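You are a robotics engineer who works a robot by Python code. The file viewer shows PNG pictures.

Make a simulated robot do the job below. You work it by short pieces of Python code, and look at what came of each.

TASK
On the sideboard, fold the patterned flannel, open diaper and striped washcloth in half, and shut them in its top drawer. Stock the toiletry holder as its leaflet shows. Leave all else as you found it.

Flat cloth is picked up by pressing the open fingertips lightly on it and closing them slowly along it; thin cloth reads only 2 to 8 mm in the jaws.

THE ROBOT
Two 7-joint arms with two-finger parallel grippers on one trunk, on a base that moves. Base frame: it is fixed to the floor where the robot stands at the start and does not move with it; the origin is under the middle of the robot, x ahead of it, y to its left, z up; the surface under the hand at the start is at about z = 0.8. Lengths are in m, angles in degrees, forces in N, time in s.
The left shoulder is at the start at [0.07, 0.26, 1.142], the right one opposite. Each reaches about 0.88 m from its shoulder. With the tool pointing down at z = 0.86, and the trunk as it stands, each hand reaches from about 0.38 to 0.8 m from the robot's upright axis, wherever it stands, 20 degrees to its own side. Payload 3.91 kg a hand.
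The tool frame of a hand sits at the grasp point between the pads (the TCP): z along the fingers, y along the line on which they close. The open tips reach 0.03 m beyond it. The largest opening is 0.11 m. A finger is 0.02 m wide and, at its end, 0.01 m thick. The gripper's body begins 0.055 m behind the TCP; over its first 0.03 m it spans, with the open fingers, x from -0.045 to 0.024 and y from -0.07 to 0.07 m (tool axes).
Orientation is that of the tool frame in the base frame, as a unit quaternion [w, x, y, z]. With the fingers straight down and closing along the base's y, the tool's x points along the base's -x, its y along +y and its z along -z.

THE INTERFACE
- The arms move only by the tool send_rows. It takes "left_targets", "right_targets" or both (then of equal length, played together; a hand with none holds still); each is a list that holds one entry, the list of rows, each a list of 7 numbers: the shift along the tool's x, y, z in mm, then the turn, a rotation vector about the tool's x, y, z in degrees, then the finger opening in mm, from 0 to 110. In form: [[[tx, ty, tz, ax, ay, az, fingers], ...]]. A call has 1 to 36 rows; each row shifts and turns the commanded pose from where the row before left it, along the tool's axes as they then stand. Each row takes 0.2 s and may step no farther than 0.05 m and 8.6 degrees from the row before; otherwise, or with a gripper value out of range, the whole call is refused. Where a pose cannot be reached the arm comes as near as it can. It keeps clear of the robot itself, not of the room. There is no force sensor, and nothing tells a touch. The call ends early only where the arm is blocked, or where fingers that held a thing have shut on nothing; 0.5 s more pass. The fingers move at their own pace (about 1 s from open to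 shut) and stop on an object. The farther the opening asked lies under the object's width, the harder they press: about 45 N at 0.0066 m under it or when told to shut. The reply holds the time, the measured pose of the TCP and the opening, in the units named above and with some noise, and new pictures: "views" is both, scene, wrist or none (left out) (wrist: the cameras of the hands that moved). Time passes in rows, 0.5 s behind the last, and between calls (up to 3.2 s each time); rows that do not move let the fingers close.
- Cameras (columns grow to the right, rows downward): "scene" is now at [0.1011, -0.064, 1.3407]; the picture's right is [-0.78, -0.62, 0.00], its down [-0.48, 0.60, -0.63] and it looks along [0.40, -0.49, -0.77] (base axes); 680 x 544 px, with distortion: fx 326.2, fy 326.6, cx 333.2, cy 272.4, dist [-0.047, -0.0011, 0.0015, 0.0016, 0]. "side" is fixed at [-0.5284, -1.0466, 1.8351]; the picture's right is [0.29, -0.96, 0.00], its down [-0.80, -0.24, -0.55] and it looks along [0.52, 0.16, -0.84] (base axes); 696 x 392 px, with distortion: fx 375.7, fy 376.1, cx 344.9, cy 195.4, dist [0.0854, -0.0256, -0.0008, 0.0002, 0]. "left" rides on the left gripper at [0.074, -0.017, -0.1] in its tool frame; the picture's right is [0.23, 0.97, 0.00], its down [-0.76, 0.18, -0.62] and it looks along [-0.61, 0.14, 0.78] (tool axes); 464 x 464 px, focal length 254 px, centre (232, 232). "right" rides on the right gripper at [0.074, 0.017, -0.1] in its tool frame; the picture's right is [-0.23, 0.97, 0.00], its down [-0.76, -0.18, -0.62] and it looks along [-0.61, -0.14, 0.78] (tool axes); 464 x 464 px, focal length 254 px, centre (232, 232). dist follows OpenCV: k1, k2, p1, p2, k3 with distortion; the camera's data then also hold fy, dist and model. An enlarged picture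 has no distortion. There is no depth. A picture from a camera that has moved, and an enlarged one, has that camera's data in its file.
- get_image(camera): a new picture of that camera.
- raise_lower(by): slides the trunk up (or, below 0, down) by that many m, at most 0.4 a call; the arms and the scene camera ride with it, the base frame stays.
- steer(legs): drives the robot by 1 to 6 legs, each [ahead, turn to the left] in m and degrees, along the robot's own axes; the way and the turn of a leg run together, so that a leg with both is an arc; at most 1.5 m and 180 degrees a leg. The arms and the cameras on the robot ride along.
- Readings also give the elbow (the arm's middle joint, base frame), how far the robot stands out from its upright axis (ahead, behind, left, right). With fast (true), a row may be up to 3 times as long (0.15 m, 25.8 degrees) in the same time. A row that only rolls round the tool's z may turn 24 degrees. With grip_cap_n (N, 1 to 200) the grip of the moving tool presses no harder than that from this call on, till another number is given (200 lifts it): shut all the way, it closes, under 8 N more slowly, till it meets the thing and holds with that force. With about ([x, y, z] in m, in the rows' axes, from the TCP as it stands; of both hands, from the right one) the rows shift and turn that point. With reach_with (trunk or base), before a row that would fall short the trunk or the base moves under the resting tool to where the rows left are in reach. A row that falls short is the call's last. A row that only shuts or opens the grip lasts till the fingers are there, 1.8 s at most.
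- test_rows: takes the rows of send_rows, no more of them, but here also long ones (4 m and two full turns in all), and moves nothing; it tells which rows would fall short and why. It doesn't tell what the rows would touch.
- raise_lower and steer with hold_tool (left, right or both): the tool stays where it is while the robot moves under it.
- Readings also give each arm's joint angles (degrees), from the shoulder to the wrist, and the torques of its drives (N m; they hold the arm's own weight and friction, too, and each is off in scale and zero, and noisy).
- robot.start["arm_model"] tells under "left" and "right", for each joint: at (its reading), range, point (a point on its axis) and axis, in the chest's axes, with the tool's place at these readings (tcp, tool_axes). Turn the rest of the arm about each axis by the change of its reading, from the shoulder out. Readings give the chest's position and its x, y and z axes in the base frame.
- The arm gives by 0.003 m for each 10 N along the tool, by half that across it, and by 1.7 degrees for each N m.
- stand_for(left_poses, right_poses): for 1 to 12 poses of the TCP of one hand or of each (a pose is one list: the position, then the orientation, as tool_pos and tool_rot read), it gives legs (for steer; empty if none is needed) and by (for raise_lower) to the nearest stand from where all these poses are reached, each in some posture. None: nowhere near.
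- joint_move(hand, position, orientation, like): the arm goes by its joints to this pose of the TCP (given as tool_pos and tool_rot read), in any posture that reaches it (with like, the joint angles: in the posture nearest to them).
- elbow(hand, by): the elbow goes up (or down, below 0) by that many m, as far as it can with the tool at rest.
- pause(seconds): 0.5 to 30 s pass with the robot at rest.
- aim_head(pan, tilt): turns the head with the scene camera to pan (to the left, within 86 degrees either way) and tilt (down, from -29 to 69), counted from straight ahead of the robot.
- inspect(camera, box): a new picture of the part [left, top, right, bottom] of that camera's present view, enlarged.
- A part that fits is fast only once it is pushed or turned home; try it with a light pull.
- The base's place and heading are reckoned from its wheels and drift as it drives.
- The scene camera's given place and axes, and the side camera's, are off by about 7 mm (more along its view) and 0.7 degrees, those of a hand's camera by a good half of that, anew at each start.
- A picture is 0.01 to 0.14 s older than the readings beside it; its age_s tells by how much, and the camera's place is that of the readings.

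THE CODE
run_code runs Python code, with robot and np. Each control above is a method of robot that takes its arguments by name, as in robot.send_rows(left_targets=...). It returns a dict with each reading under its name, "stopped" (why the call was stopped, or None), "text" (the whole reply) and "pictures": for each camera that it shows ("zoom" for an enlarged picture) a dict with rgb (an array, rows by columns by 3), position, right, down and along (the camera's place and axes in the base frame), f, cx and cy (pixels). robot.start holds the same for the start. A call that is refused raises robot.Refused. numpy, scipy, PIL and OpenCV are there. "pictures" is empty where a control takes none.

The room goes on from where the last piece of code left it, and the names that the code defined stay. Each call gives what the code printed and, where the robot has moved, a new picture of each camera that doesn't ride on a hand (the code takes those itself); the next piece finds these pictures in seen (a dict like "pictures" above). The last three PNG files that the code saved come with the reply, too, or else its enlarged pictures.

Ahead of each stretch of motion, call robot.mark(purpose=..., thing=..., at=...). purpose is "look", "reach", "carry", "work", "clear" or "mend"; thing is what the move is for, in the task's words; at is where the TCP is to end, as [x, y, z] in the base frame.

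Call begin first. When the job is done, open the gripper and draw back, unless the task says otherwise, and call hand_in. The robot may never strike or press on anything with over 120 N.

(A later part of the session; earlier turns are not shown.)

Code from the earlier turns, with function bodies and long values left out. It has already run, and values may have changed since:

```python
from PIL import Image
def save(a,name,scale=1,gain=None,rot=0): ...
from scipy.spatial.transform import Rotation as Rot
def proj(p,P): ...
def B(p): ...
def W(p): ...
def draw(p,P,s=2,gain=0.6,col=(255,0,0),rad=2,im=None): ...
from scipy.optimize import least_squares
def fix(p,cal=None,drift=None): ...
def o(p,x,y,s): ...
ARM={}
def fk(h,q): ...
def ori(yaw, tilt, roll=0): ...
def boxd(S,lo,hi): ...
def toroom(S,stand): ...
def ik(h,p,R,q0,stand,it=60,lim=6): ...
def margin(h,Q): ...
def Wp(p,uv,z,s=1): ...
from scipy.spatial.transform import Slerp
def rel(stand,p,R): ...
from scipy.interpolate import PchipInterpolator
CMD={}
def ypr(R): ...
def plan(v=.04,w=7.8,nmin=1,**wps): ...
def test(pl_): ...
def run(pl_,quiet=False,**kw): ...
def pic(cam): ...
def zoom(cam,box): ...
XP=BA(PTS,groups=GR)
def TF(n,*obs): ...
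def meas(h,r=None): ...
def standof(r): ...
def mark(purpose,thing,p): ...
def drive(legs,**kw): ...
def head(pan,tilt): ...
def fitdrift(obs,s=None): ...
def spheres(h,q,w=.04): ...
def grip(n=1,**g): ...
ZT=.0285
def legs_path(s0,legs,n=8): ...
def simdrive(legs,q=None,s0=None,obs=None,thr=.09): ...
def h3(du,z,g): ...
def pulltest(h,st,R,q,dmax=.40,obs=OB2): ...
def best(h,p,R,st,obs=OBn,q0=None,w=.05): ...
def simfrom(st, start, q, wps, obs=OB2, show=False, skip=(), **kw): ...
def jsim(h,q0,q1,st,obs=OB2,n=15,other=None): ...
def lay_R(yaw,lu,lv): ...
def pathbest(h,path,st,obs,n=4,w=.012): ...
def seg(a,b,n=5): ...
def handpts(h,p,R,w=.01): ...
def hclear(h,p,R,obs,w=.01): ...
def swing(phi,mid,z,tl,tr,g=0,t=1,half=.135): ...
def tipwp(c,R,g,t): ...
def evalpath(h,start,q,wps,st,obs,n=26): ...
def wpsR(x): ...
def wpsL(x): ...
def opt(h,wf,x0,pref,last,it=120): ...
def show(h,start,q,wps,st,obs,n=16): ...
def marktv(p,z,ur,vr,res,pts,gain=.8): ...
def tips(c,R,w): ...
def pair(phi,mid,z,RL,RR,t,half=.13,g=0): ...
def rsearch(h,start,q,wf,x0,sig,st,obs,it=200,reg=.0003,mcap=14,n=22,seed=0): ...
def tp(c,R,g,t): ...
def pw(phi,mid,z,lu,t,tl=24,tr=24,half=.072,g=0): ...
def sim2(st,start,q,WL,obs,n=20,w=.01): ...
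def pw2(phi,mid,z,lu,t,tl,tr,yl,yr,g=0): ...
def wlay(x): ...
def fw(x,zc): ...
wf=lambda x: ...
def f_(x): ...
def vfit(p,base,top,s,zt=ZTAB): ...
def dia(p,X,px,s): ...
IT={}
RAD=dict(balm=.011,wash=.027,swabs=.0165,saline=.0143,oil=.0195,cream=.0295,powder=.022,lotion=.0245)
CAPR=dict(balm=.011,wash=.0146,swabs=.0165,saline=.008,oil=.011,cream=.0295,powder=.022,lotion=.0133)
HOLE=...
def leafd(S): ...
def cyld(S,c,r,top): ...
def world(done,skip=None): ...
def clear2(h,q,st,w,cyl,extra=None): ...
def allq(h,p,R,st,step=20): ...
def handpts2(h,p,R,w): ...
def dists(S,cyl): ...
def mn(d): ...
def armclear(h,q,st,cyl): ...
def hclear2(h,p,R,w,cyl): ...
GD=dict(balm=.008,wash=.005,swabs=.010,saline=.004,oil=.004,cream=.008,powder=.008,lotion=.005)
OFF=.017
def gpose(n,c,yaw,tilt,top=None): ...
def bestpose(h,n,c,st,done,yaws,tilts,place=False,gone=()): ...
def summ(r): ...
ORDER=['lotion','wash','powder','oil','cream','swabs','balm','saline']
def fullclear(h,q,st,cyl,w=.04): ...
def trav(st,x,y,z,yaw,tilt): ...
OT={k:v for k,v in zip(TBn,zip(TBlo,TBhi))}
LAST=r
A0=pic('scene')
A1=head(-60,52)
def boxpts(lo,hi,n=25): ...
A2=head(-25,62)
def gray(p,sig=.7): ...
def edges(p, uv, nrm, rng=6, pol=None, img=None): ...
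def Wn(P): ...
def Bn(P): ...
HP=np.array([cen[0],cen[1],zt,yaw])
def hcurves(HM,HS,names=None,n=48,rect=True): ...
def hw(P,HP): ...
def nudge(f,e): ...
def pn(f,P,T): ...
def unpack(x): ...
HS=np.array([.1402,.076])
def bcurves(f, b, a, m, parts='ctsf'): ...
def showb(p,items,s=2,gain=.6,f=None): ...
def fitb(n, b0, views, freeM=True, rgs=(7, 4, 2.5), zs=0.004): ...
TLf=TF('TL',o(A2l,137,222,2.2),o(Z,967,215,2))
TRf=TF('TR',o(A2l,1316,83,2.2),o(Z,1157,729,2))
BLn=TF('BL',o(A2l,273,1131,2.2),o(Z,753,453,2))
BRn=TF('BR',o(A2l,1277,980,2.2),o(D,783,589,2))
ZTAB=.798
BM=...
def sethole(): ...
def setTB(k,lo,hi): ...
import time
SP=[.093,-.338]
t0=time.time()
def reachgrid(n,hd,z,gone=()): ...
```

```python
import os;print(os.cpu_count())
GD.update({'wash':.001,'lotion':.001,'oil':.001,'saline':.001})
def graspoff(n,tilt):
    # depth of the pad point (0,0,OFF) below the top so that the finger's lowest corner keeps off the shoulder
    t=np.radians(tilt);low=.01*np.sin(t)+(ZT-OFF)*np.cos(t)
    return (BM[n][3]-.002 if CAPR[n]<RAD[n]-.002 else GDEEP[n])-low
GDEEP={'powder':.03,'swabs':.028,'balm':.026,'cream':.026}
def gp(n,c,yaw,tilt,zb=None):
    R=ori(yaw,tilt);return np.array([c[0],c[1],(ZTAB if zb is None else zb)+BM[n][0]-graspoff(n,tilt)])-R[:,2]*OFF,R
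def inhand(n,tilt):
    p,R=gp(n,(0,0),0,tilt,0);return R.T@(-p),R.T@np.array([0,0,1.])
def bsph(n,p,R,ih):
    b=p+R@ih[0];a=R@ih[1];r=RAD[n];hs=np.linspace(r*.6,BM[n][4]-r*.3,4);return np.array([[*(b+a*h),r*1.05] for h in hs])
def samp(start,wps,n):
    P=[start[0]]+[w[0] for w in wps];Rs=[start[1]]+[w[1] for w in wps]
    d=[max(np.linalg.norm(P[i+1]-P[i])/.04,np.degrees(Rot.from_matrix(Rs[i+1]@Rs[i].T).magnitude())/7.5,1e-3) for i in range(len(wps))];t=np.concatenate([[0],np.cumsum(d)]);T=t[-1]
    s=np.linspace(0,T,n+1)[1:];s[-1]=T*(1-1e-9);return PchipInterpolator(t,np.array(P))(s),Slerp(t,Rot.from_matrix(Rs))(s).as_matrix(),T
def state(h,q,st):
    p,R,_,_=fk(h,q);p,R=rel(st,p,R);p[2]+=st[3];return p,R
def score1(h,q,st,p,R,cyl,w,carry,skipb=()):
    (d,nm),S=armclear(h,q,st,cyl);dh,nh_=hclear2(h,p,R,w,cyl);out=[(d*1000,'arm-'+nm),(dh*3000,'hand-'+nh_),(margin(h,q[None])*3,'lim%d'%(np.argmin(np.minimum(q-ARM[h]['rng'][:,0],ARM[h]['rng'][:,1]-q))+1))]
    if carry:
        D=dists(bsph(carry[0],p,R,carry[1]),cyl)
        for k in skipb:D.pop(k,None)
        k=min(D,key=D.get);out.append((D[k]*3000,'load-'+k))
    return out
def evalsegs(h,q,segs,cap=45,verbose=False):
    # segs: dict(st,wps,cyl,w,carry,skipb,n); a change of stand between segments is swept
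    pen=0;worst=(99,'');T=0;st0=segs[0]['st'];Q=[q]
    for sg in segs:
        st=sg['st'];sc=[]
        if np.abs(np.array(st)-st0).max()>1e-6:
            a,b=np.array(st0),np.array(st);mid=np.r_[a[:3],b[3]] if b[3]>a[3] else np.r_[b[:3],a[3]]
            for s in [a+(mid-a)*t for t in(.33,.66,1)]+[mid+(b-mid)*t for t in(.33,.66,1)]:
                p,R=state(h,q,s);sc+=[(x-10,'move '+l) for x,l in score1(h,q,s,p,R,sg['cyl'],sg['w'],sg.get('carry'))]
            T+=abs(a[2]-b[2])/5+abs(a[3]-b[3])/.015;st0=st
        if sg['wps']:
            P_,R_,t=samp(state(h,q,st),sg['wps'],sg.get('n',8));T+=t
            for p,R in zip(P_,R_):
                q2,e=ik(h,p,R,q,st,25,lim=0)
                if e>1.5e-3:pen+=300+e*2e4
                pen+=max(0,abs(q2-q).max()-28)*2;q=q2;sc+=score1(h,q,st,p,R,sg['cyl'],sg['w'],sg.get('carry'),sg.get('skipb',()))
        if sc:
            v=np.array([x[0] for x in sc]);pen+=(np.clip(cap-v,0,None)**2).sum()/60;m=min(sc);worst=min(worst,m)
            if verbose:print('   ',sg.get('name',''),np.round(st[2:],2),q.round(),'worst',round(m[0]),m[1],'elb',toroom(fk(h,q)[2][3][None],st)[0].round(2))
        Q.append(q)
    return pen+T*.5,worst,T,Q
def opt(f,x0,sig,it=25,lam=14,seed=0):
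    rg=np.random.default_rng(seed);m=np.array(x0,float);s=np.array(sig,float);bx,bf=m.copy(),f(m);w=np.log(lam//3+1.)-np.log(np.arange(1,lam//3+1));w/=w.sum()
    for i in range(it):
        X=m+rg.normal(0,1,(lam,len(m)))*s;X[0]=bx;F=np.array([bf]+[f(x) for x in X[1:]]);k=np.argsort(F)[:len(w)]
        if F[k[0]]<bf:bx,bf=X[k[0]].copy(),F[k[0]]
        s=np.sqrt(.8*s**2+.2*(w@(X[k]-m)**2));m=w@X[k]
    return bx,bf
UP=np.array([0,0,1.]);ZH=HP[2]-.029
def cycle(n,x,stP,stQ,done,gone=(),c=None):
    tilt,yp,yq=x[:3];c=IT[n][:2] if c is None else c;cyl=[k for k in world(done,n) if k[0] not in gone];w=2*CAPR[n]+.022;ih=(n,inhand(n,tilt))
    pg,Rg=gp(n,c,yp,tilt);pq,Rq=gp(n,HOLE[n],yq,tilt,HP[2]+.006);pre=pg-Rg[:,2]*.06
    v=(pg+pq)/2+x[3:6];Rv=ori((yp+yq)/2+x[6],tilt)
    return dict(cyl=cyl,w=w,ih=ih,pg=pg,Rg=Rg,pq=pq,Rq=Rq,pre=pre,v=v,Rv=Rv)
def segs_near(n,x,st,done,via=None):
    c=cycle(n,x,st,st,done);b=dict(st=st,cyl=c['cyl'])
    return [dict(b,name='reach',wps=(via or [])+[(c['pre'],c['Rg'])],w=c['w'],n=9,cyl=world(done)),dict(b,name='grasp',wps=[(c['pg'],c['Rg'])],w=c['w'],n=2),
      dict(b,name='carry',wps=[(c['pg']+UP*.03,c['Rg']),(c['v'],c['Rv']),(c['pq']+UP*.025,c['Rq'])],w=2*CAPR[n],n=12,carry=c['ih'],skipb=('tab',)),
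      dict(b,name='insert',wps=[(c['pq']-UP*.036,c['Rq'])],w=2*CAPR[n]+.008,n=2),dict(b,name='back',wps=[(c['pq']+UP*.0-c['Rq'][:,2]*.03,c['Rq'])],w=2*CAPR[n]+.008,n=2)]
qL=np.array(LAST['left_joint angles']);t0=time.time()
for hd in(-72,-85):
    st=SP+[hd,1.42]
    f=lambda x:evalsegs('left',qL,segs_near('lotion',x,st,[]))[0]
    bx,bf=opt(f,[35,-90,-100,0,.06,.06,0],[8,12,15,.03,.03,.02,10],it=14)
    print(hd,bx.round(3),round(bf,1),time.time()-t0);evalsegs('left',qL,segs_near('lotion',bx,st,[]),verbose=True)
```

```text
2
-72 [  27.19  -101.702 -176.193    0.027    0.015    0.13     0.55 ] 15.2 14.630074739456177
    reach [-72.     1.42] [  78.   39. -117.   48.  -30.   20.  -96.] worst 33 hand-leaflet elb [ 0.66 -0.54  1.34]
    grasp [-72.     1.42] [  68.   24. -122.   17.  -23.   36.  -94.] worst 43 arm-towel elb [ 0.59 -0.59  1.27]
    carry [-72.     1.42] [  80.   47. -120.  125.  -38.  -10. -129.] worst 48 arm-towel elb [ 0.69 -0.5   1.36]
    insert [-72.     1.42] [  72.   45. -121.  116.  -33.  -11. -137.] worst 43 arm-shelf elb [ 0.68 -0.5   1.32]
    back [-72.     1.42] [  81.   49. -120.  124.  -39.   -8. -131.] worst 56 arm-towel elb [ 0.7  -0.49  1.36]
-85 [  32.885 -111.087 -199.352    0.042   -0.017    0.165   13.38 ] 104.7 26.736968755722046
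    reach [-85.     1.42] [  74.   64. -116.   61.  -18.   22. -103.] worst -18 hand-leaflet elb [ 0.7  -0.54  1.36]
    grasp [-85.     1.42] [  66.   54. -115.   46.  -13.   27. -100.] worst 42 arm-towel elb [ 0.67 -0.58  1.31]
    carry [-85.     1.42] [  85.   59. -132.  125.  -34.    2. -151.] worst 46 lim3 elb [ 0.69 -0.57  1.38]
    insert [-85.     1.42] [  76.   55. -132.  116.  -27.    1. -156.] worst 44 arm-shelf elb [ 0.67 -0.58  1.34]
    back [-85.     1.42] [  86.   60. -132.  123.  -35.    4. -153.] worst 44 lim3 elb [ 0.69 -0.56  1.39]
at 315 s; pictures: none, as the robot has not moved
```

```python
st=SP+[-75,1.425];t0=time.time()
f=lambda x:evalsegs('left',qL,segs_near('lotion',x,st,[]))[0]
xl,bf=opt(f,[27,-102,-176,.027,.015,.13,0],[4,6,10,.02,.02,.02,6],it=10);print(xl.round(3),bf)
qA=evalsegs('left',qL,segs_near('lotion',xl,st,[]),verbose=True)[3][-1]
def segs_w(x,n='wash',done=['lotion'],st=None):
    st=st or ST;c=cycle(n,x,st,st,done);p0,R0=state('left',QS,st);y0=ypr(R0)[0];y0=y0-360 if y0>60 else y0
    return segs_near(n,x,st,done,via=[((p0+c['pre'])/2+x[7:10],ori((y0+x[1])/2+x[10],x[0]))])
ST=st;QS=qA
for t_,yp,yq in((20,20,-170),(55,-40,-130),(15,-170,-175),(15,-90,-175),(30,0,-90)):
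    f=lambda x:evalsegs('left',qA,segs_w(x))[0]
    bx,bf=opt(f,[t_,yp,yq,0,-.02,.1,0,0,-.02,.08,0],[6,12,15,.03,.03,.02,10,.03,.03,.02,10],it=10)
    print(bx.round(3),round(bf,1),time.time()-t0);evalsegs('left',qA,segs_w(bx),verbose=True)
```

```text
[  29.546 -110.042 -193.219    0.045   -0.026    0.115    9.993] 23.47038371698015
    reach [-75.     1.42] [  77.   44. -117.   47.  -26.   26. -104.] worst 21 hand-leaflet elb [ 0.67 -0.55  1.34]
    grasp [-75.     1.42] [  66.   29. -120.   18.  -19.   40. -101.] worst 37 arm-towel elb [ 0.6  -0.59  1.27]
    carry [-75.     1.42] [  84.   47. -126.  121.  -37.   -0. -144.] worst 57 arm-towel elb [ 0.68 -0.54  1.38]
    insert [-75.     1.42] [  76.   44. -127.  112.  -33.   -1. -150.] worst 48 arm-shelf elb [ 0.67 -0.54  1.33]
    back [-75.     1.42] [  84.   48. -126.  120.  -38.    2. -146.] worst 62 lim3 elb [ 0.69 -0.53  1.38]
[  15.873    9.104 -161.267   -0.049   -0.074    0.105   -2.295   -0.026   -0.027    0.024   -0.875] 27.9 17.031364917755127
    reach [-75.     1.42] [  87.   45. -120.   92.  -69.  -15.   42.] worst 46 lim5 elb [ 0.68 -0.55  1.4 ]
    grasp [-75.     1.42] [  80.   43. -122.   83.  -61.  -16.   36.] worst 43 arm-shelf elb [ 0.67 -0.55  1.36]
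    carry [-75.     1.42] [  87.   55. -127.  130.  -43.  -19. -114.] worst 43 lim4 elb [ 0.71 -0.49  1.39]
    insert [-75.     1.42] [  78.   53. -128.  121.  -35.  -21. -122.] worst 43 arm-shelf elb [ 0.7  -0.5   1.35]
    back [-75.     1.42] [  88.   57. -127.  130.  -43.  -19. -116.] worst 42 lim4 elb [ 0.71 -0.48  1.4 ]
[ -8.788 -42.123 -73.553  -0.008  -0.069   0.083  -4.049  -0.06   -0.013   0.114   2.698] 17.1 26.31607937812805
    reach [-75.     1.42] [  90.   47. -128.   74.  -57.   18.  -28.] worst 44 lim4 elb [ 0.68 -0.54  1.41]
    grasp [-75.     1.42] [  82.   44. -128.   69.  -51.   17.  -28.] worst 56 arm-shelf elb [ 0.67 -0.55  1.37]
    carry [-75.     1.42] [  89.   39. -126.  125.  -60.  -12.   -8.] worst 57 lim3 elb [ 0.65 -0.58  1.4 ]
    insert [-75.     1.42] [  81.   37. -127.  116.  -55.  -16.  -14.] worst 59 lim3 elb [ 0.64 -0.58  1.36]
    back [-75.     1.42] [  90.   39. -126.  125.  -61.  -11.   -8.] worst 58 lim4 elb [ 0.65 -0.58  1.41]
[   5.374 -174.112 -193.275   -0.008   -0.035    0.096   10.531   -0.041   -0.024    0.078  -12.342] 12.9 34.70779061317444
    reach [-75.     1.42] [  94.   52. -132.   84.  -49.   11. -155.] worst 44 lim3 elb [ 0.7  -0.51  1.42]
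    grasp [-75.     1.42] [  85.   48. -132.   77.  -42.   11. -156.] worst 34 arm-shelf elb [ 0.69 -0.53  1.38]
    carry [-75.     1.42] [  90.   43. -129.  129.  -53.  -20. -131.] worst 44 lim4 elb [ 0.67 -0.56  1.41]
    insert [-75.     1.42] [  81.   42. -130.  121.  -47.  -23. -138.] worst 51 lim3 elb [ 0.66 -0.56  1.36]
    back [-75.     1.42] [  91.   44. -129.  130.  -54.  -19. -131.] worst 43 lim4 elb [ 0.67 -0.56  1.41]
[  -5.693 -141.495 -119.209    0.015   -0.02     0.081  -13.393   -0.017   -0.046    0.074    4.242] 11.6 42.67334747314453
    reach [-75.     1.42] [  94.   46. -132.   86.  -56.    2. -115.] worst 44 lim3 elb [ 0.68 -0.54  1.42]
    grasp [-75.     1.42] [  86.   43. -133.   79.  -49.    2. -118.] worst 43 lim3 elb [ 0.67 -0.55  1.38]
    carry [-75.     1.42] [  89.   35. -127.  128.  -64.  -19.  -45.] worst 43 lim3 elb [ 0.64 -0.6   1.4 ]
    insert [-75.     1.42] [  81.   34. -128.  119.  -59.  -24.  -53.] worst 56 lim3 elb [ 0.63 -0.6   1.35]
    back [-75.     1.42] [  90.   35. -127.  129.  -64.  -18.  -45.] worst 46 lim4 elb [ 0.64 -0.6   1.4 ]
[ -9.4   -48.78  -86.744  -0.048  -0.048   0.113  -6.639  -0.054  -0.021   0.091  14.527] 16.9 51.72769212722778
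    reach [-75.     1.42] [  90.   45. -128.   72.  -59.   18.  -35.] worst 50 lim4 elb [ 0.68 -0.55  1.41]
    grasp [-75.     1.42] [  82.   43. -128.   68.  -53.   17.  -35.] worst 57 lim3 elb [ 0.67 -0.55  1.37]
    carry [-75.     1.42] [  89.   37. -126.  125.  -62.  -12.  -19.] worst 55 lim5 elb [ 0.64 -0.59  1.4 ]
    insert [-75.     1.42] [  81.   35. -128.  116.  -57.  -16.  -25.] worst 58 lim3 elb [ 0.64 -0.59  1.36]
    back [-75.     1.42] [  90.   37. -126.  124.  -62.  -11.  -19.] worst 59 lim4 elb [ 0.64 -0.59  1.41]
at 315 s; pictures: none, as the robot has not moved
```

```python
st=standof(LAST);tg=np.array([.091,-.336]);d=tg-st[:2];dirn=np.degrees(np.arctan2(d[1],d[0]));th=2*(dirn-st[2]);L=np.linalg.norm(d)*np.radians(th/2)/np.sin(np.radians(th/2));print(L,th)
e=simdrive([(L,th)],obs=OT,thr=.13)
FLO={'sb':([.393,-.396,0],[.93,1.1,1]),'leg':([.164,-.695,0],[.202,-.657,1]),'desk':([.078,-1.5,0],[.101,-.636,1])}
def basecl(s):return {k:round(float(boxd(np.array([[s[0],s[1],.1,.28]]),*b)[0]),3) for k,b in FLO.items()}
print(basecl(e))
```

```text
0.3814572299458613 -46.34453606256345
end [  0.091  -0.336 -77.175   1.41 ] {('left', 'shelf'): 0.056, ('left', 'towel'): 0.087, ('left', 'planter'): 0.05, ('left', 'leaflet'): 0.076}
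{'sb': 0.022, 'leg': 0.049, 'desk': 0.02}
at 315 s; pictures: none, as the robot has not moved
```

```python
TF('rim NR',o(A1,632,263,2),o(A2,232,186,2),o(A0,641,207,1))
print(Wp(A1,(350,421),1.117,2),Wp(A1,(630,335),1.117,2))
for z in(1.22,1.24,1.26):print(z,Wp(A1,(312,366),z,2),Wp(A1,(636,270),z,2),Wp(A2,(238,192),z,2))
path=legs_path(st,[(L,th)]);qL=np.array(LAST['left_joint angles'])
for s in path:
    S_=toroom(spheres('left',qL,.05),s);dd=boxd(S_,*OT['planter']);i=dd.argmin();print(s.round(2),i,S_[i].round(3),dd[i].round(3))
```

```text
rim NR [ 0.6704 -0.3735  1.1942] [0.004, 0.0035, 0.0013]
[0.6472 0.0001 1.117 ] [ 0.6378 -0.3476  1.117 ]
1.22 [0.6092 0.0064 1.22  ] [ 0.6088 -0.3455  1.22  ] [ 0.6152 -0.3579  1.22  ]
1.24 [0.5771 0.0035 1.24  ] [ 0.5767 -0.3301  1.24  ] [ 0.5795 -0.3451  1.24  ]
1.26 [0.5451 0.0006 1.26  ] [ 0.5447 -0.3147  1.26  ] [ 0.5438 -0.3323  1.26  ]
[ -0.13  -0.04 -30.83   1.41] 17 [ 0.468 -0.093  1.258  0.026] 0.127
[ -0.09  -0.06 -36.62   1.41] 17 [ 0.498 -0.179  1.258  0.026] 0.096
[ -0.05  -0.09 -42.42   1.41] 17 [ 0.52  -0.268  1.258  0.026] 0.074
[ -0.02  -0.13 -48.21   1.41] 14 [ 0.523 -0.28   1.189  0.036] 0.061
[  0.01  -0.16 -54.     1.41] 14 [ 0.535 -0.371  1.189  0.036] 0.05
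[  0.04  -0.2  -59.8    1.41] 14 [ 0.537 -0.462  1.189  0.036] 0.095
[  0.06  -0.25 -65.59   1.41] 4 [ 0.661 -0.38   1.432  0.075] 0.108
[  0.08  -0.29 -71.38   1.41] 3 [ 0.583 -0.432  1.426  0.065] 0.129
[  0.09  -0.34 -77.17   1.41] 2 [ 0.506 -0.467  1.421  0.055] 0.177
at 315 s; pictures: none, as the robot has not moved
```

```python
mark('reach','lotion',[.735,-.86,.99])
A3=drive([(L,th)])
print(basecl(standof(LAST)))
A3=head(25,62);save(A3['rgb'],'a.png',2,.7)
```

```text
t 325.6 stopped None stand [  0.072  -0.341 -73.33    1.41 ]
  left [ 0.4515 -0.7692  1.1211] [-83.5  30.1  -0.3] err [0. 0. 0.] 0.0 grip 0.0483 
     q [  96.1   41.6 -111.2  124.3  -61.7  -33.9  -23. ] elb [ 0.62 -0.57  1.43] leaflet 0.016 
     tq [19.19, -0.4, 7.61, 0.55, 0.36, -0.45, -0.01]
  right [-0.1934 -0.2471  0.8756] [ 33.3  57.1 160.7] err [0. 0. 0.] 0.0 grip 0.0397 
     q [-49.7  52.6 -46.2 100.7 -26.8   8.8 -59.2] elb [-0.5  -0.4   1.23] chest 0.195 
     tq [-10.67, 7.85, -2.65, 4.31, -1.13, 0.67, 0.02]
{'sb': 0.041, 'leg': 0.049, 'desk': 0.015}
at 327 s; pictures: scene, side, a.png
```

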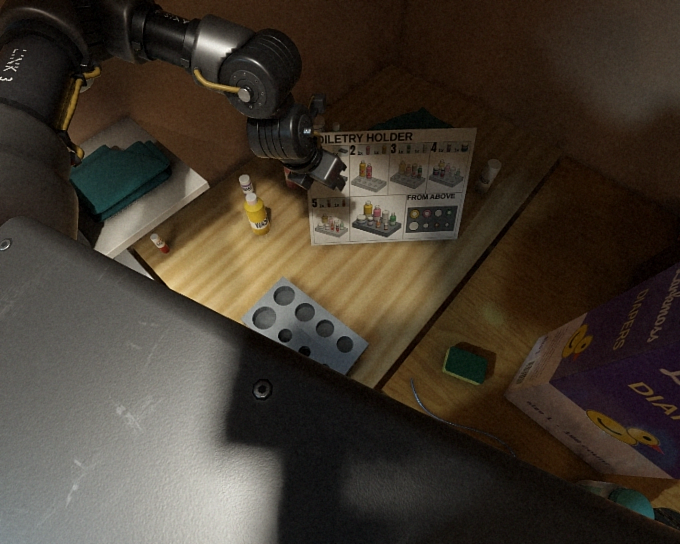

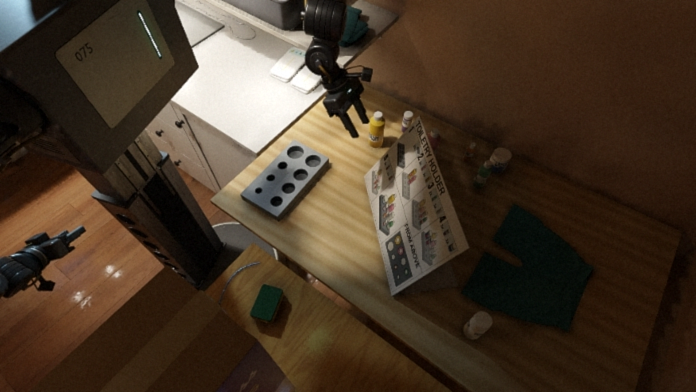

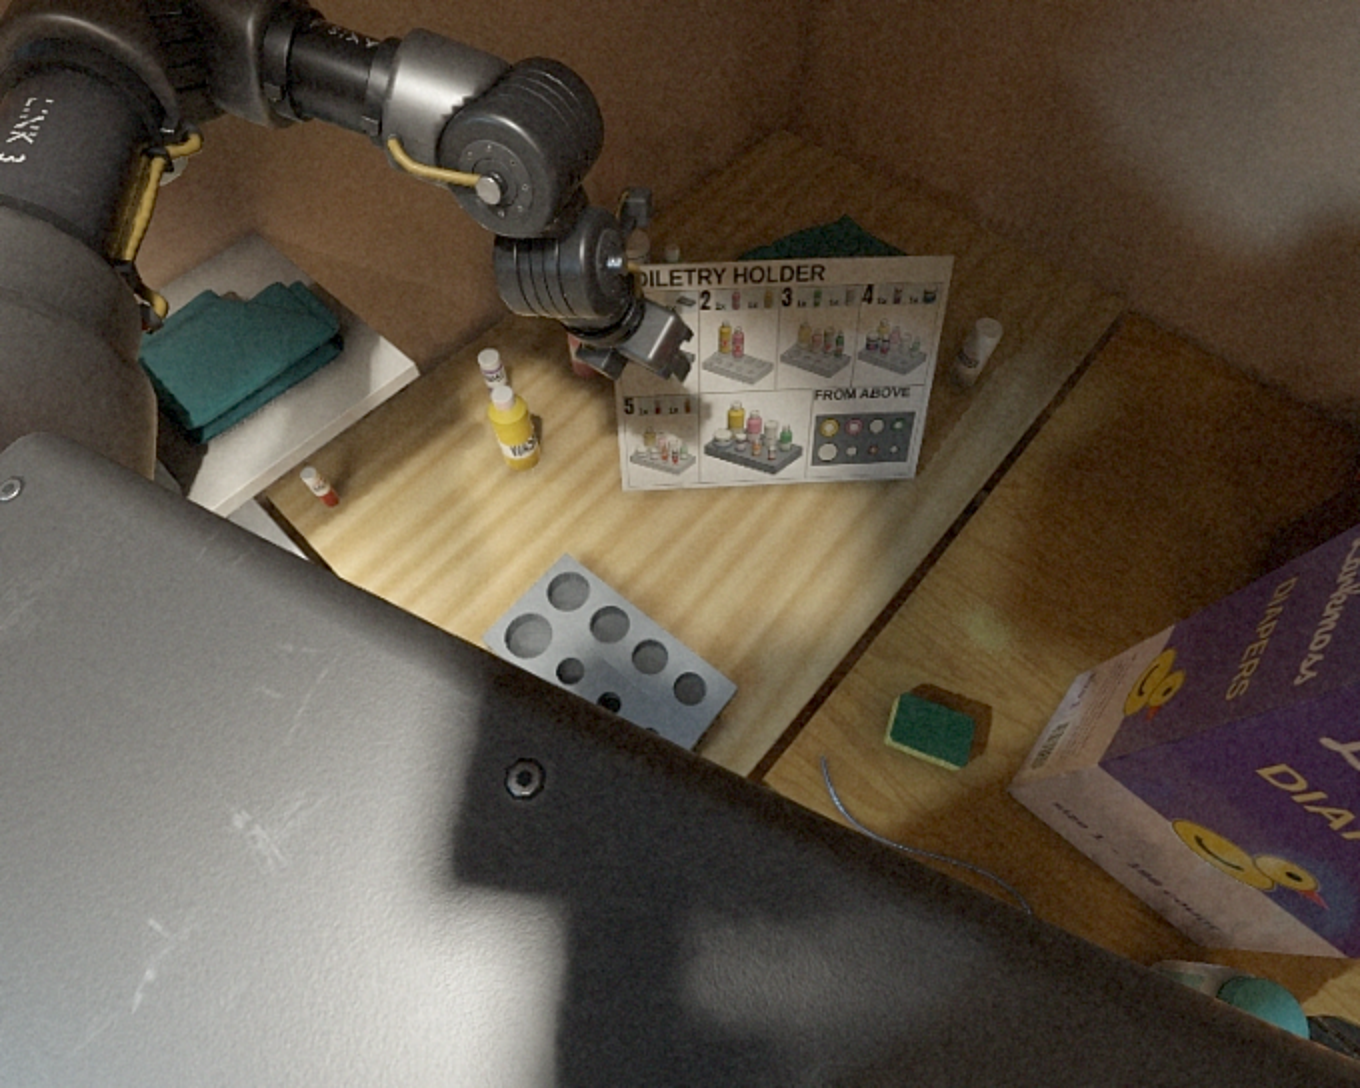

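```python
print(LAST['text'][:200])
hc=hw(np.array([[HS[0],HS[1],0],[HS[0],-HS[1],0],[-HS[0],-HS[1],0],[-HS[0],HS[1],0]]),HP)
XP.update({'lTL':B(TLf),'lTR':B(TRf),'lBL':B(BLn),'lBR':B(BRn)})
fitdrift([('shelf',o(A3,416,366,2)),('lBL',o(A3,623,490,2)),('lBR',o(A3,913,478,2)),('lTR',o(A3,955,256,2)),(B(hc[1]),o(A3,567,554,2)),(B(hc[2]),o(A3,736,689,2)),(B(hc[0]),o(A3,484,637,2))])
print(basecl(standof(LAST)))
A3h=zoom('scene',[235,265,375,377]);Lp=pic('left');save(A3h['rgb'],'a.png',1.5);save(Lp['rgb'],'b.png',2,.7)
```

```text
t: 327.2
left_tool_pos: [0.1275, -0.8811, 1.1209]
left_tool_rot: [-0.205, -0.593, 0.762, -0.159]
left_grip_width: 0.0483
left_joint angles: [96.0, 41.3, -111.1, 124.1, -61.8, -33.9, -22.8]
left_joint 
drift [0.0164 0.002 ] 1.3418831180067357 res [-0.5 -1.2  0.6  0.7  0.8  0.  -0.3  0.6 -0.4 -0.4  2.2 -1.1 -1.2  1.2] stand [  0.074  -0.34  -72.858   1.41 ]
{'sb': 0.039, 'leg': 0.05, 'desk': 0.016}
at 327 s; pictures: a.png, b.png
```

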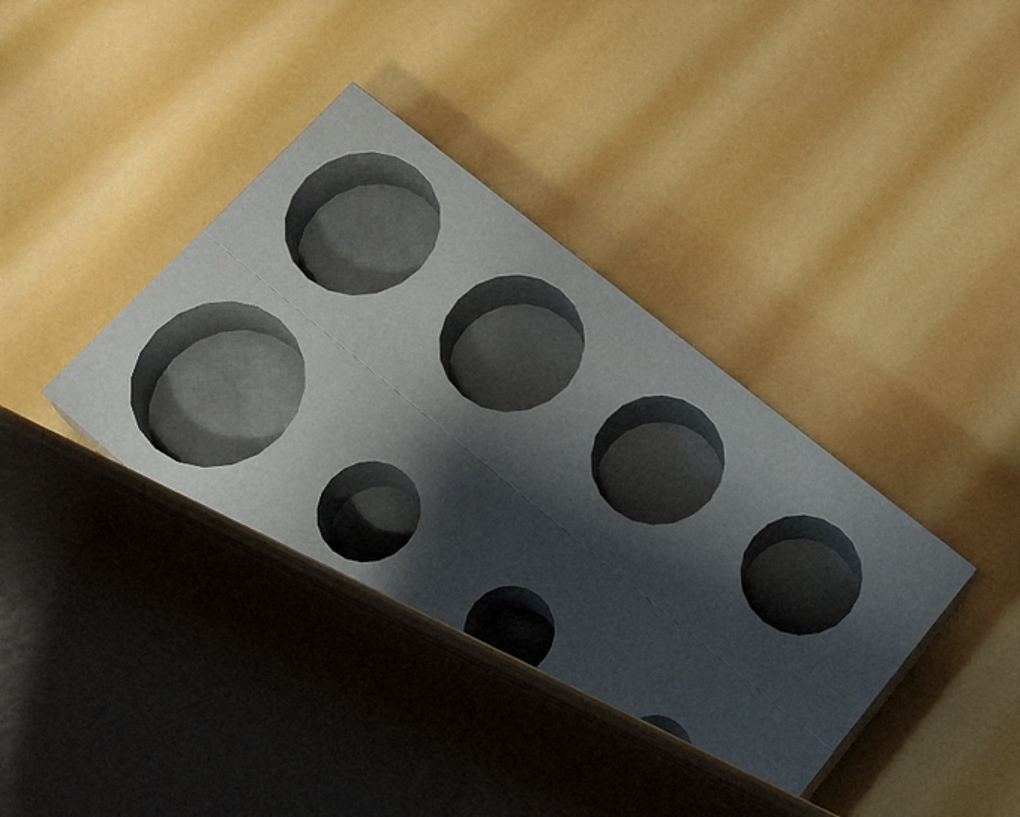

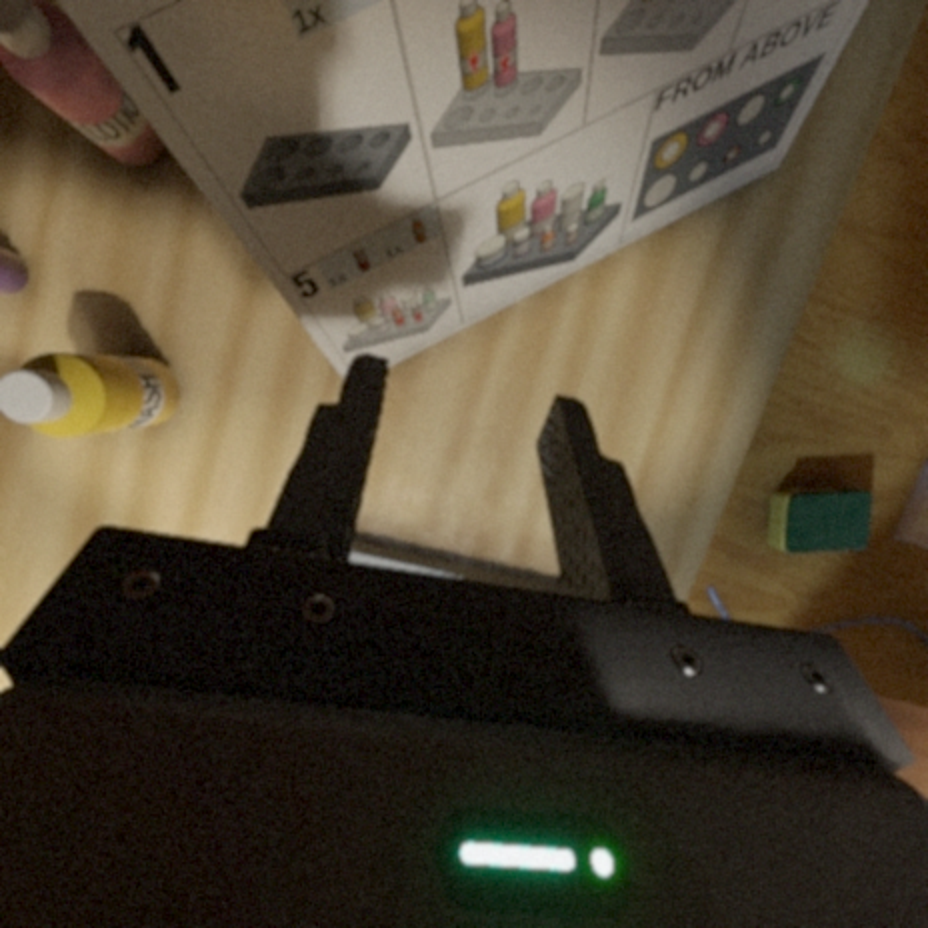

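```python
st=standof(LAST);qL=np.array(LAST['left_joint angles']);t0=time.time()
def segs_lot(x,st):
    p0,R0=state('left',qL,st);c=cycle('lotion',x,st,st,[])
    return segs_near('lotion',x,st,[],via=[((p0+c['pre'])/2+x[7:10],ori((ypr(R0)[0]+x[1])/2,x[0]))])
for hd in(st[2],-82,-90):
    s=st[:2]+[hd,st[3]]
    f=lambda x:evalsegs('left',qL,segs_lot(x,s))[0]
    bx,bf=opt(f,[30,-100,-176,.027,.015,.1,0,.03,.04,.04],[5,8,10,.02,.02,.02,6,.02,.02,.02],it=14)
    print(hd,bx.round(3),round(bf,1),time.time()-t0);evalsegs('left',qL,segs_lot(bx,s),verbose=True)
```

```text
-72.85811688199325 [  23.03   -86.904 -174.726   -0.044    0.053    0.094  -12.858   -0.009   -0.007    0.072] 12.8 11.024529457092285
    reach [-72.86   1.41] [  81.   39. -116.   49.  -37.   12.  -83.] worst 51 hand-leaflet elb [ 0.64 -0.56  1.35]
    grasp [-72.86   1.41] [  71.   25. -121.   20.  -31.   28.  -84.] worst 53 lim4 elb [ 0.57 -0.6   1.28]
    carry [-72.86   1.41] [  84.   49. -122.  128.  -41.  -12. -125.] worst 49 lim4 elb [ 0.68 -0.5   1.37]
    insert [-72.86   1.41] [  76.   47. -123.  119.  -35.  -14. -133.] worst 56 arm-towel elb [ 0.67 -0.51  1.32]
    back [-72.86   1.41] [  85.   51. -122.  127.  -41.  -11. -127.] worst 50 lim4 elb [ 0.68 -0.49  1.37]
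-82 [  26.661 -110.647 -188.832    0.028   -0.015    0.075    2.583    0.063    0.024    0.031] 13.5 22.860122680664062
    reach [-82.     1.41] [  79.   55. -117.   52.  -30.   26. -106.] worst 66 lim4 elb [ 0.67 -0.56  1.35]
    grasp [-82.     1.41] [  70.   45. -117.   34.  -24.   33. -104.] worst 49 arm-towel elb [ 0.62 -0.6   1.3 ]
    carry [-82.     1.41] [  87.   59. -130.  129.  -37.   -7. -141.] worst 43 arm-shelf elb [ 0.68 -0.54  1.38]
    insert [-82.     1.41] [  78.   56. -131.  120.  -30.   -8. -147.] worst 49 lim3 elb [ 0.67 -0.55  1.34]
    back [-82.     1.41] [  88.   61. -130.  128.  -38.   -4. -142.] worst 48 lim4 elb [ 0.69 -0.53  1.38]
-90 [  27.022 -128.19  -200.257    0.024   -0.007    0.068   12.109    0.051    0.019    0.069] 15.5 33.68581485748291
    reach [-90.     1.41] [  76.   62. -120.   43.  -28.   42. -123.] worst 54 hand-leaflet elb [ 0.66 -0.6   1.35]
    grasp [-90.     1.41] [  65.   53. -118.   29.  -21.   47. -119.] worst 53 arm-towel elb [ 0.62 -0.63  1.29]
    carry [-90.     1.41] [  85.   69. -129.  131.  -41.   -5. -151.] worst 38 lim4 elb [ 0.68 -0.57  1.38]
    insert [-90.     1.41] [  75.   64. -130.  122.  -32.   -7. -157.] worst 45 lim7 elb [ 0.66 -0.59  1.34]
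    back [-90.     1.41] [  86.   71. -129.  130.  -42.   -3. -153.] worst 43 lim4 elb [ 0.68 -0.56  1.38]
at 327 s; pictures: none, as the robot has not moved
```

```python
def check(P,cyl,carry=None,skipb=(),q=None,st=None,show=True,start=None):
    st=st or standof(LAST);q=np.array(LAST['left_joint angles']) if q is None else q;W_={};p0,R0=start or CMD['left'];dq=0
    for p,R,g in P['left']:
        for t in(.34,.67,1):
            pp=p0+(p-p0)*t;RR=R0@Rot.from_rotvec(Rot.from_matrix(R0.T@R).as_rotvec()*t).as_matrix();q2,e=ik('left',pp,RR,q,st,25,lim=0);dq=max(dq,abs(q2-q).max()*3);q=q2
            if e>1.5e-3:W_['IKFAIL']=-e*1000
            w=2*CAPR[carry[0]] if carry else g/1000
            for v,l in score1('left',q,st,pp,RR,cyl,w,carry,skipb):
                v=v if l.startswith('arm') else v/3
                W_[l]=min(W_.get(l,1e9),v)
        p0,R0=p,R
    if show:print(len(P['left']),'rows; q',q.round(),'maxdq',round(dq),{k:round(v) for k,v in sorted(W_.items(),key=lambda x:x[1]) if v<(70 if k.startswith('arm') else 45)})
    return q,W_
x=np.array([23,-88,-175,-.02,.04,.094,-8,0,0,0]);c=cycle('lotion',x,st,st,[]);p0,R0=CMD['left'];print(p0,c['pre'],c['pg'])
for via in([.62,-.79,1.135],[.66,-.78,1.12],[.64,-.76,1.12],[.68,-.79,1.11]):
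    P=plan(left=[(via,ori(-86,26),48),(c['pre'],c['Rg'],48)]);check(P,world([]))
```

```text
[ 0.4556 -0.7659  1.1211] [ 0.728  -0.8619  1.0004] [ 0.7288 -0.8854  0.9451]
11 rows; q [  81.   39. -116.   49.  -37.   13.  -84.] maxdq 12 {'lim4': 20, 'lim5': 27, 'hand-leaflet': 30, 'lim3': 31}
11 rows; q [  81.   39. -115.   49.  -37.   13.  -85.] maxdq 13 {'lim4': 20, 'hand-leaflet': 31, 'lim5': 31, 'lim3': 32}
11 rows; q [  81.   39. -116.   49.  -37.   13.  -85.] maxdq 14 {'lim4': 20, 'hand-leaflet': 31, 'lim5': 31, 'lim3': 31}
11 rows; q [  81.   39. -116.   49.  -37.   13.  -85.] maxdq 12 {'lim4': 20, 'hand-leaflet': 31, 'lim3': 31, 'lim5': 32}
at 327 s; pictures: none, as the robot has not moved
```

```python
mark('reach','lotion',c['pg'])
P=plan(left=[([.66,-.78,1.12],ori(-86,26),48),(c['pre'],c['Rg'],48)]);test(P)
r=run(P)
Lp=pic('left');Lz=zoom('left',[130,60,350,280]);Dz=zoom('side',[380,70,496,170])
Image.fromarray(showb(Lz,{'lotion':[*IT['lotion'][:2],ZTAB]},2,.6)).save('a.png');save(Dz['rgb'],'b.png',1.5,.6);save(Lp['rgb'],'c.png',1.5,.6)
```

```text
test: every row is in reach
t 329.9 stopped None stand [  0.074  -0.34  -72.858   1.411]
  left [ 0.7282 -0.8615  1.001 ] [-87.8  23.1   0.1] err [0.3 0.5 0.6] 0.2 grip 0.0483 
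     q [  80.    39.5 -113.5   48.5  -38.2   12.4  -85.7] elb [ 0.61 -0.58  1.34] leaflet -0.079 
     tq [23.37, 1.53, 5.7, -3.42, 0.9, -0.05, -0.02]
at 330 s; pictures: scene, side, a.png, b.png, c.png
```

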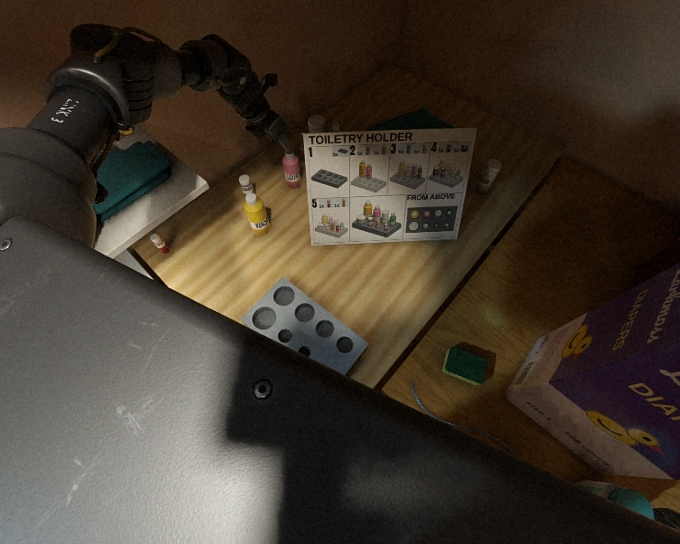

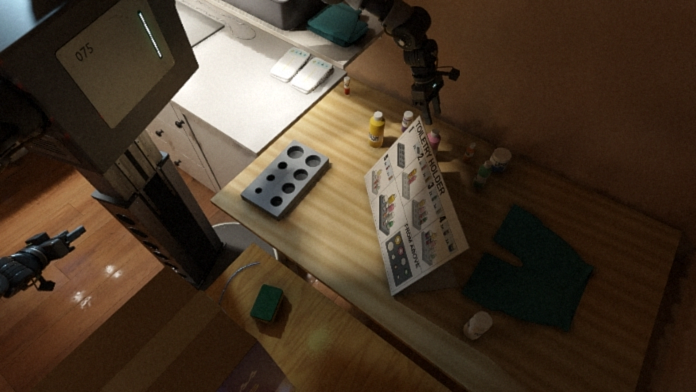

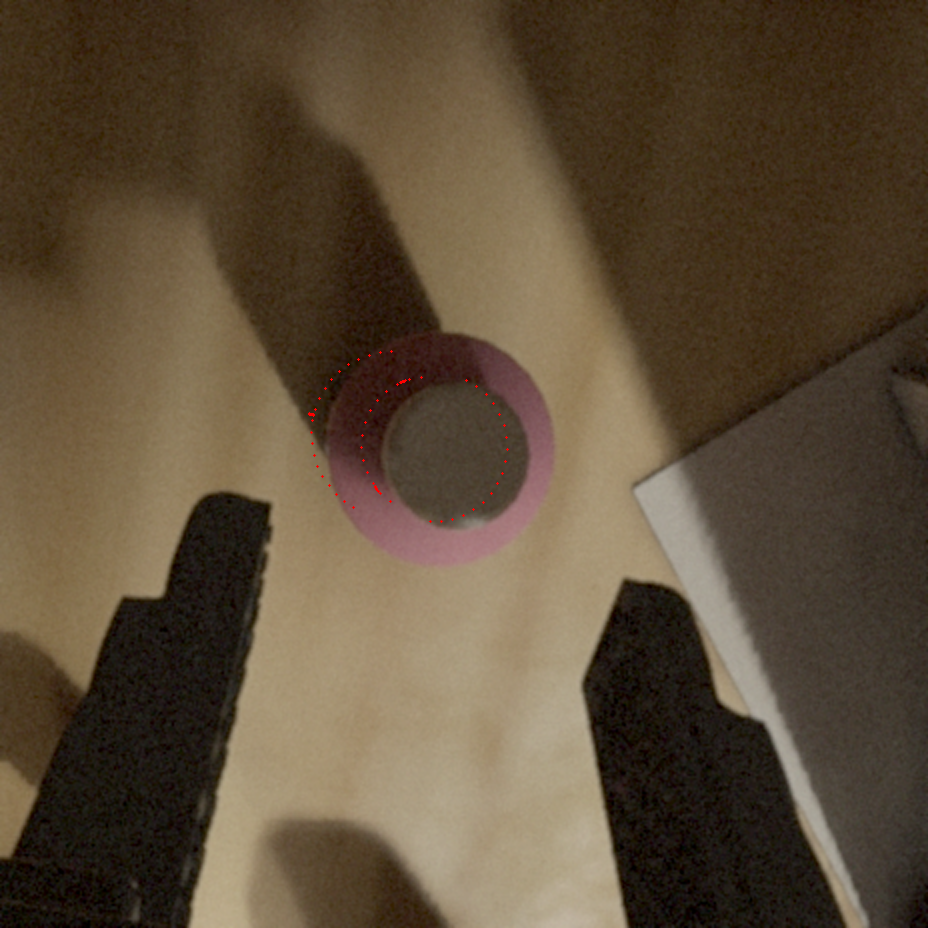

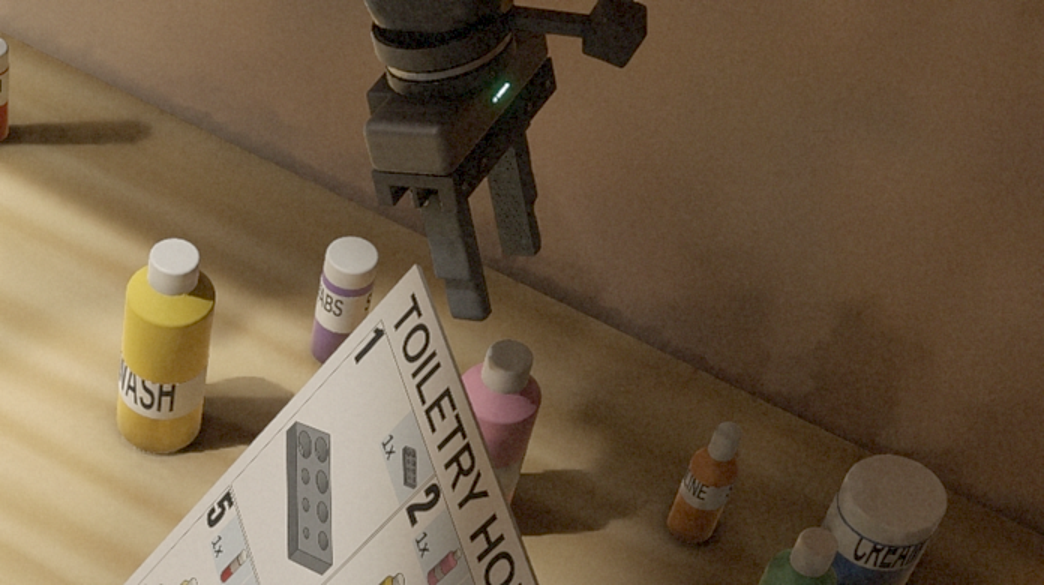

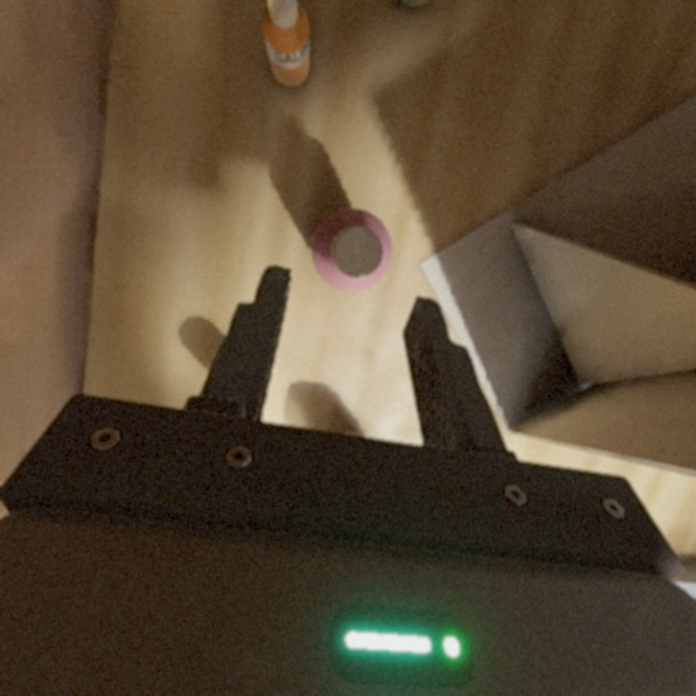

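```python
def circ(c,r,n=48,a=UP,t0=0,t1=360):
    a=a/np.linalg.norm(a);u=np.cross([0,1.,0],a);u/=np.linalg.norm(u);v=np.cross(a,u);t=np.radians(np.linspace(t0,t1,n,endpoint=False))
    return c+r*(np.cos(t)[:,None]*u+np.sin(t)[:,None]*v),-np.sin(t)[:,None]*u+np.cos(t)[:,None]*v
def fitcirc(p,c,r,rgs=(12,5,3),f=None,thr=5,free_r=True,mask=None):
    f=f or fix(p);x=np.array([c[0],c[1],r]);img=gray(p,1.)
    for rg in rgs:
        P,T=circ(np.array([x[0],x[1],c[2]]),x[2],72);uv,nr=pn(f,P,T);m,s=edges(p,uv,nr,rg,img=img);ok=s>thr
        if mask is not None:ok&=mask(P,uv)
        res=lambda x:np.r_[((proj(f,Bn(circ(np.array([x[0],x[1],c[2]]),x[2],72)[0]))-m)*nr).sum(1)*ok/.4,(x[2]-r)/(.002 if free_r else .0001)]
        sol=least_squares(res,x,loss='cauchy',x_scale=.001);x=sol.x
    print('  circle',x[:2].round(4),'z',round(c[2],4),'dia',round(x[2]*2000,1),'n',ok.sum(),'med',round(np.median(abs(sol.fun[:-1][ok]))*.4,2));return np.array([x[0],x[1],c[2]]),x[2]
def fingerpts(r=None):
    r=r or LAST;p,R=meas('left',r);w=r['left_grip_width'];P=[]
    for s in(-1,1):
        for z in np.linspace(-.03,ZT,12):P+=[[.0094,s*w/2,z],[-.0094,s*w/2,z]]
        for x in np.linspace(-.0094,.0094,5):P.append([x,s*w/2,ZT])
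    return np.array(P)@R.T+p
n='lotion';c0=Wp(Lz,(456,454),ZTAB+BM[n][0],2);print(c0)
ct,rc=fitcirc(Lz,c0-UP*.001,CAPR[n],(5,3));cb,rb=fitcirc(Lz,np.array([*ct[:2],ZTAB+.100]),RAD[n],(6,3))
im=draw(fix(Lz),Bn(np.vstack([circ(ct,rc)[0],circ(cb,rb)[0],fingerpts()])),2.4,.55,rad=1);Image.fromarray(im).save('a.png')
print(W(fix(Lz)['position']))
```

```text
[ 0.7253 -0.8919  0.931 ]
  circle [ 0.7247 -0.8916] z 0.93 dia 25.5 n 51 med 0.19
  circle [ 0.7243 -0.8915] z 0.898 dia 47.2 n 57 med 0.18
[ 0.7491 -0.8921  1.1256]
at 330 s; pictures: a.png
```

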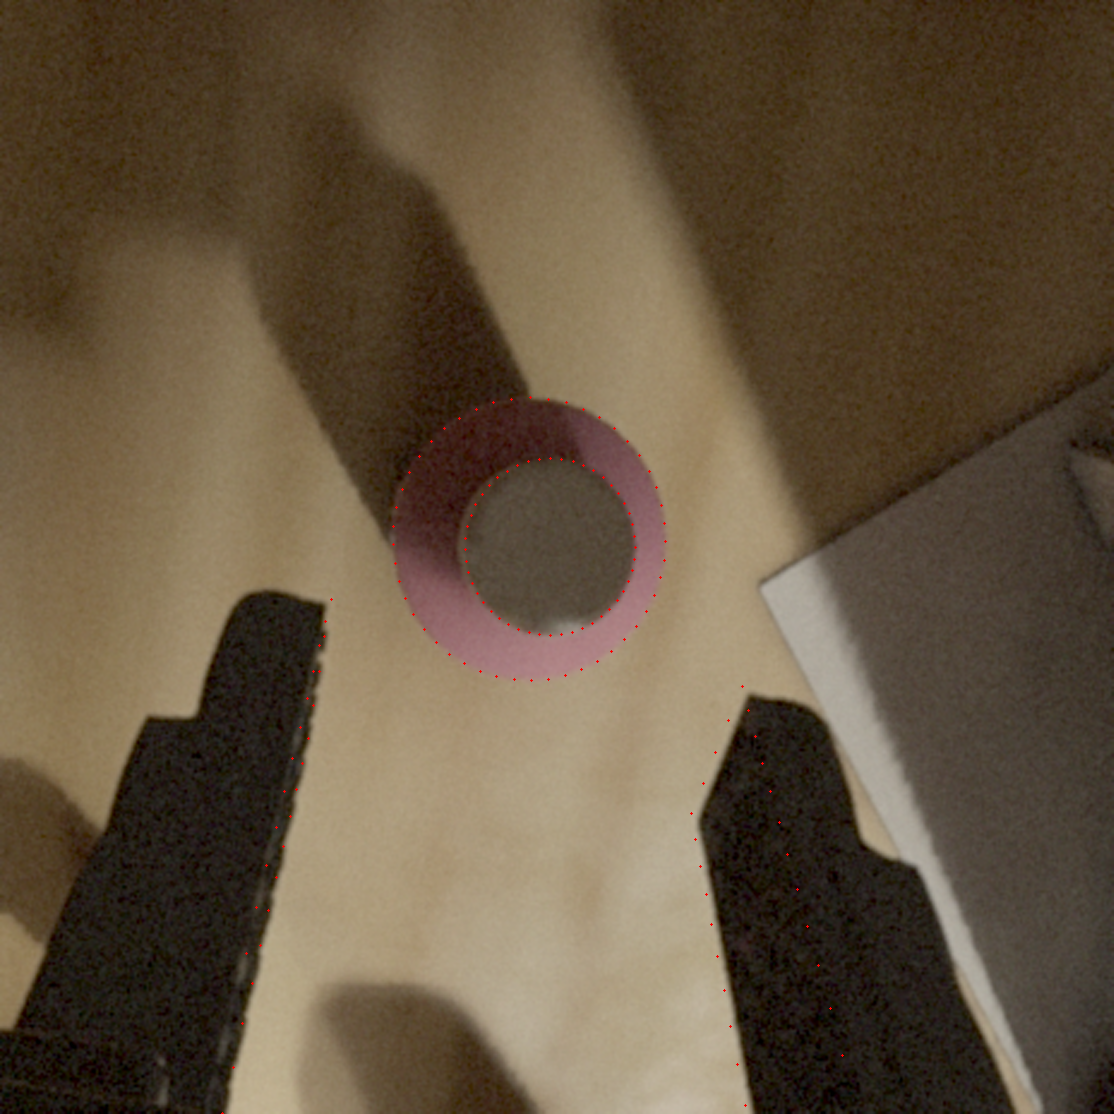

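```python
IT['lotion'][:2]=[.7246,-.8916];c=cycle('lotion',x,st,st,[])
mark('reach','lotion',c['pg'])
P=plan(v=.025,left=[(c['pg'],c['Rg'],42)]);check(P,world([],'lotion'))
r=run(P,quiet=True);r0=LAST;print(((meas('left')[0]-c['pg'])*1000).round(1))
Lz0=zoom('left',[130,60,350,280])
r=run(grip(left=0))
Lz=zoom('left',[130,120,350,340]);Dz=zoom('side',[380,70,496,170])
save(np.hstack([Lz0['rgb'],Lz['rgb']]),'a.png',1.5,.6);save(Dz['rgb'],'b.png',2,.6)
```

```text
4 rows; q [  71.   26. -119.   21.  -32.   26.  -86.] maxdq 11 {'lim4': 19, 'hand-leaflet': 21, 'lim3': 32, 'arm-leaflet': 59, 'arm-towel': 60}
t 331.2 stopped None stand [  0.069  -0.336 -72.858   1.411]
  left [ 0.7285 -0.889   0.9642] [-84.2  24.1   4. ] err [ 4.1 -4.  19.1] 1.9 grip 0.0426 
     q [  72.6   26.7 -117.7   23.2  -32.9   23.9  -87.1] elb [ 0.55 -0.62  1.29] leaflet -0.083 
     tq [2.16, -0.98, 0.36, 5.77, -2.74, 1.87, 0.2]
t: 331.2
left_tool_pos: [0.3367, -1.0954, 0.9642]
left_tool_rot: [-0.162, -0.564, 0.799, -0.132]
left_grip_width: 0.0426
left_joint angles: [72.6, 26.7, -117.7, 23.2, -32.9, 23.9, -87.1]
left_joint torques: [2.16, -0.98, 0.36, 5.77, -2.74, 1.87, 0.2]
left_elbow: [0.303, -0.775, 1.293]
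right_tool_pos: [-0.2867, -0.1582, 0.8741]
right_tool_rot: [0.477, -0.24, 0.845, -0.032]
right_grip_width: 0.0397
right_joint angles: [-49.5, 52.3, -46.3, 100.3, -26.9, 8.8, -59.4]
right_joint torques: [-10.29, 7.51, -2.38, 4.01, -1.12, 0.52, 0.05]
right_elbow: [-0.608, -0.199, 1.233]
left joints allow a turn abo
Traceback (most recent call last):
  File "code214", line 4, in <module>
    r=run(P,quiet=True);r0=LAST;print(((meas('left')[0]-c['pg'])*1000).round(1))
  File "code22", line 64, in run
    if bad:print(r['text'][:600]);raise RuntimeError('stopped or short')
                                  ^^^^^^^^^^^^^^^^^^^^^^^^^^^^^^^^^^^^^^
RuntimeError: stopped or short
at 331 s; pictures: scene, side
```

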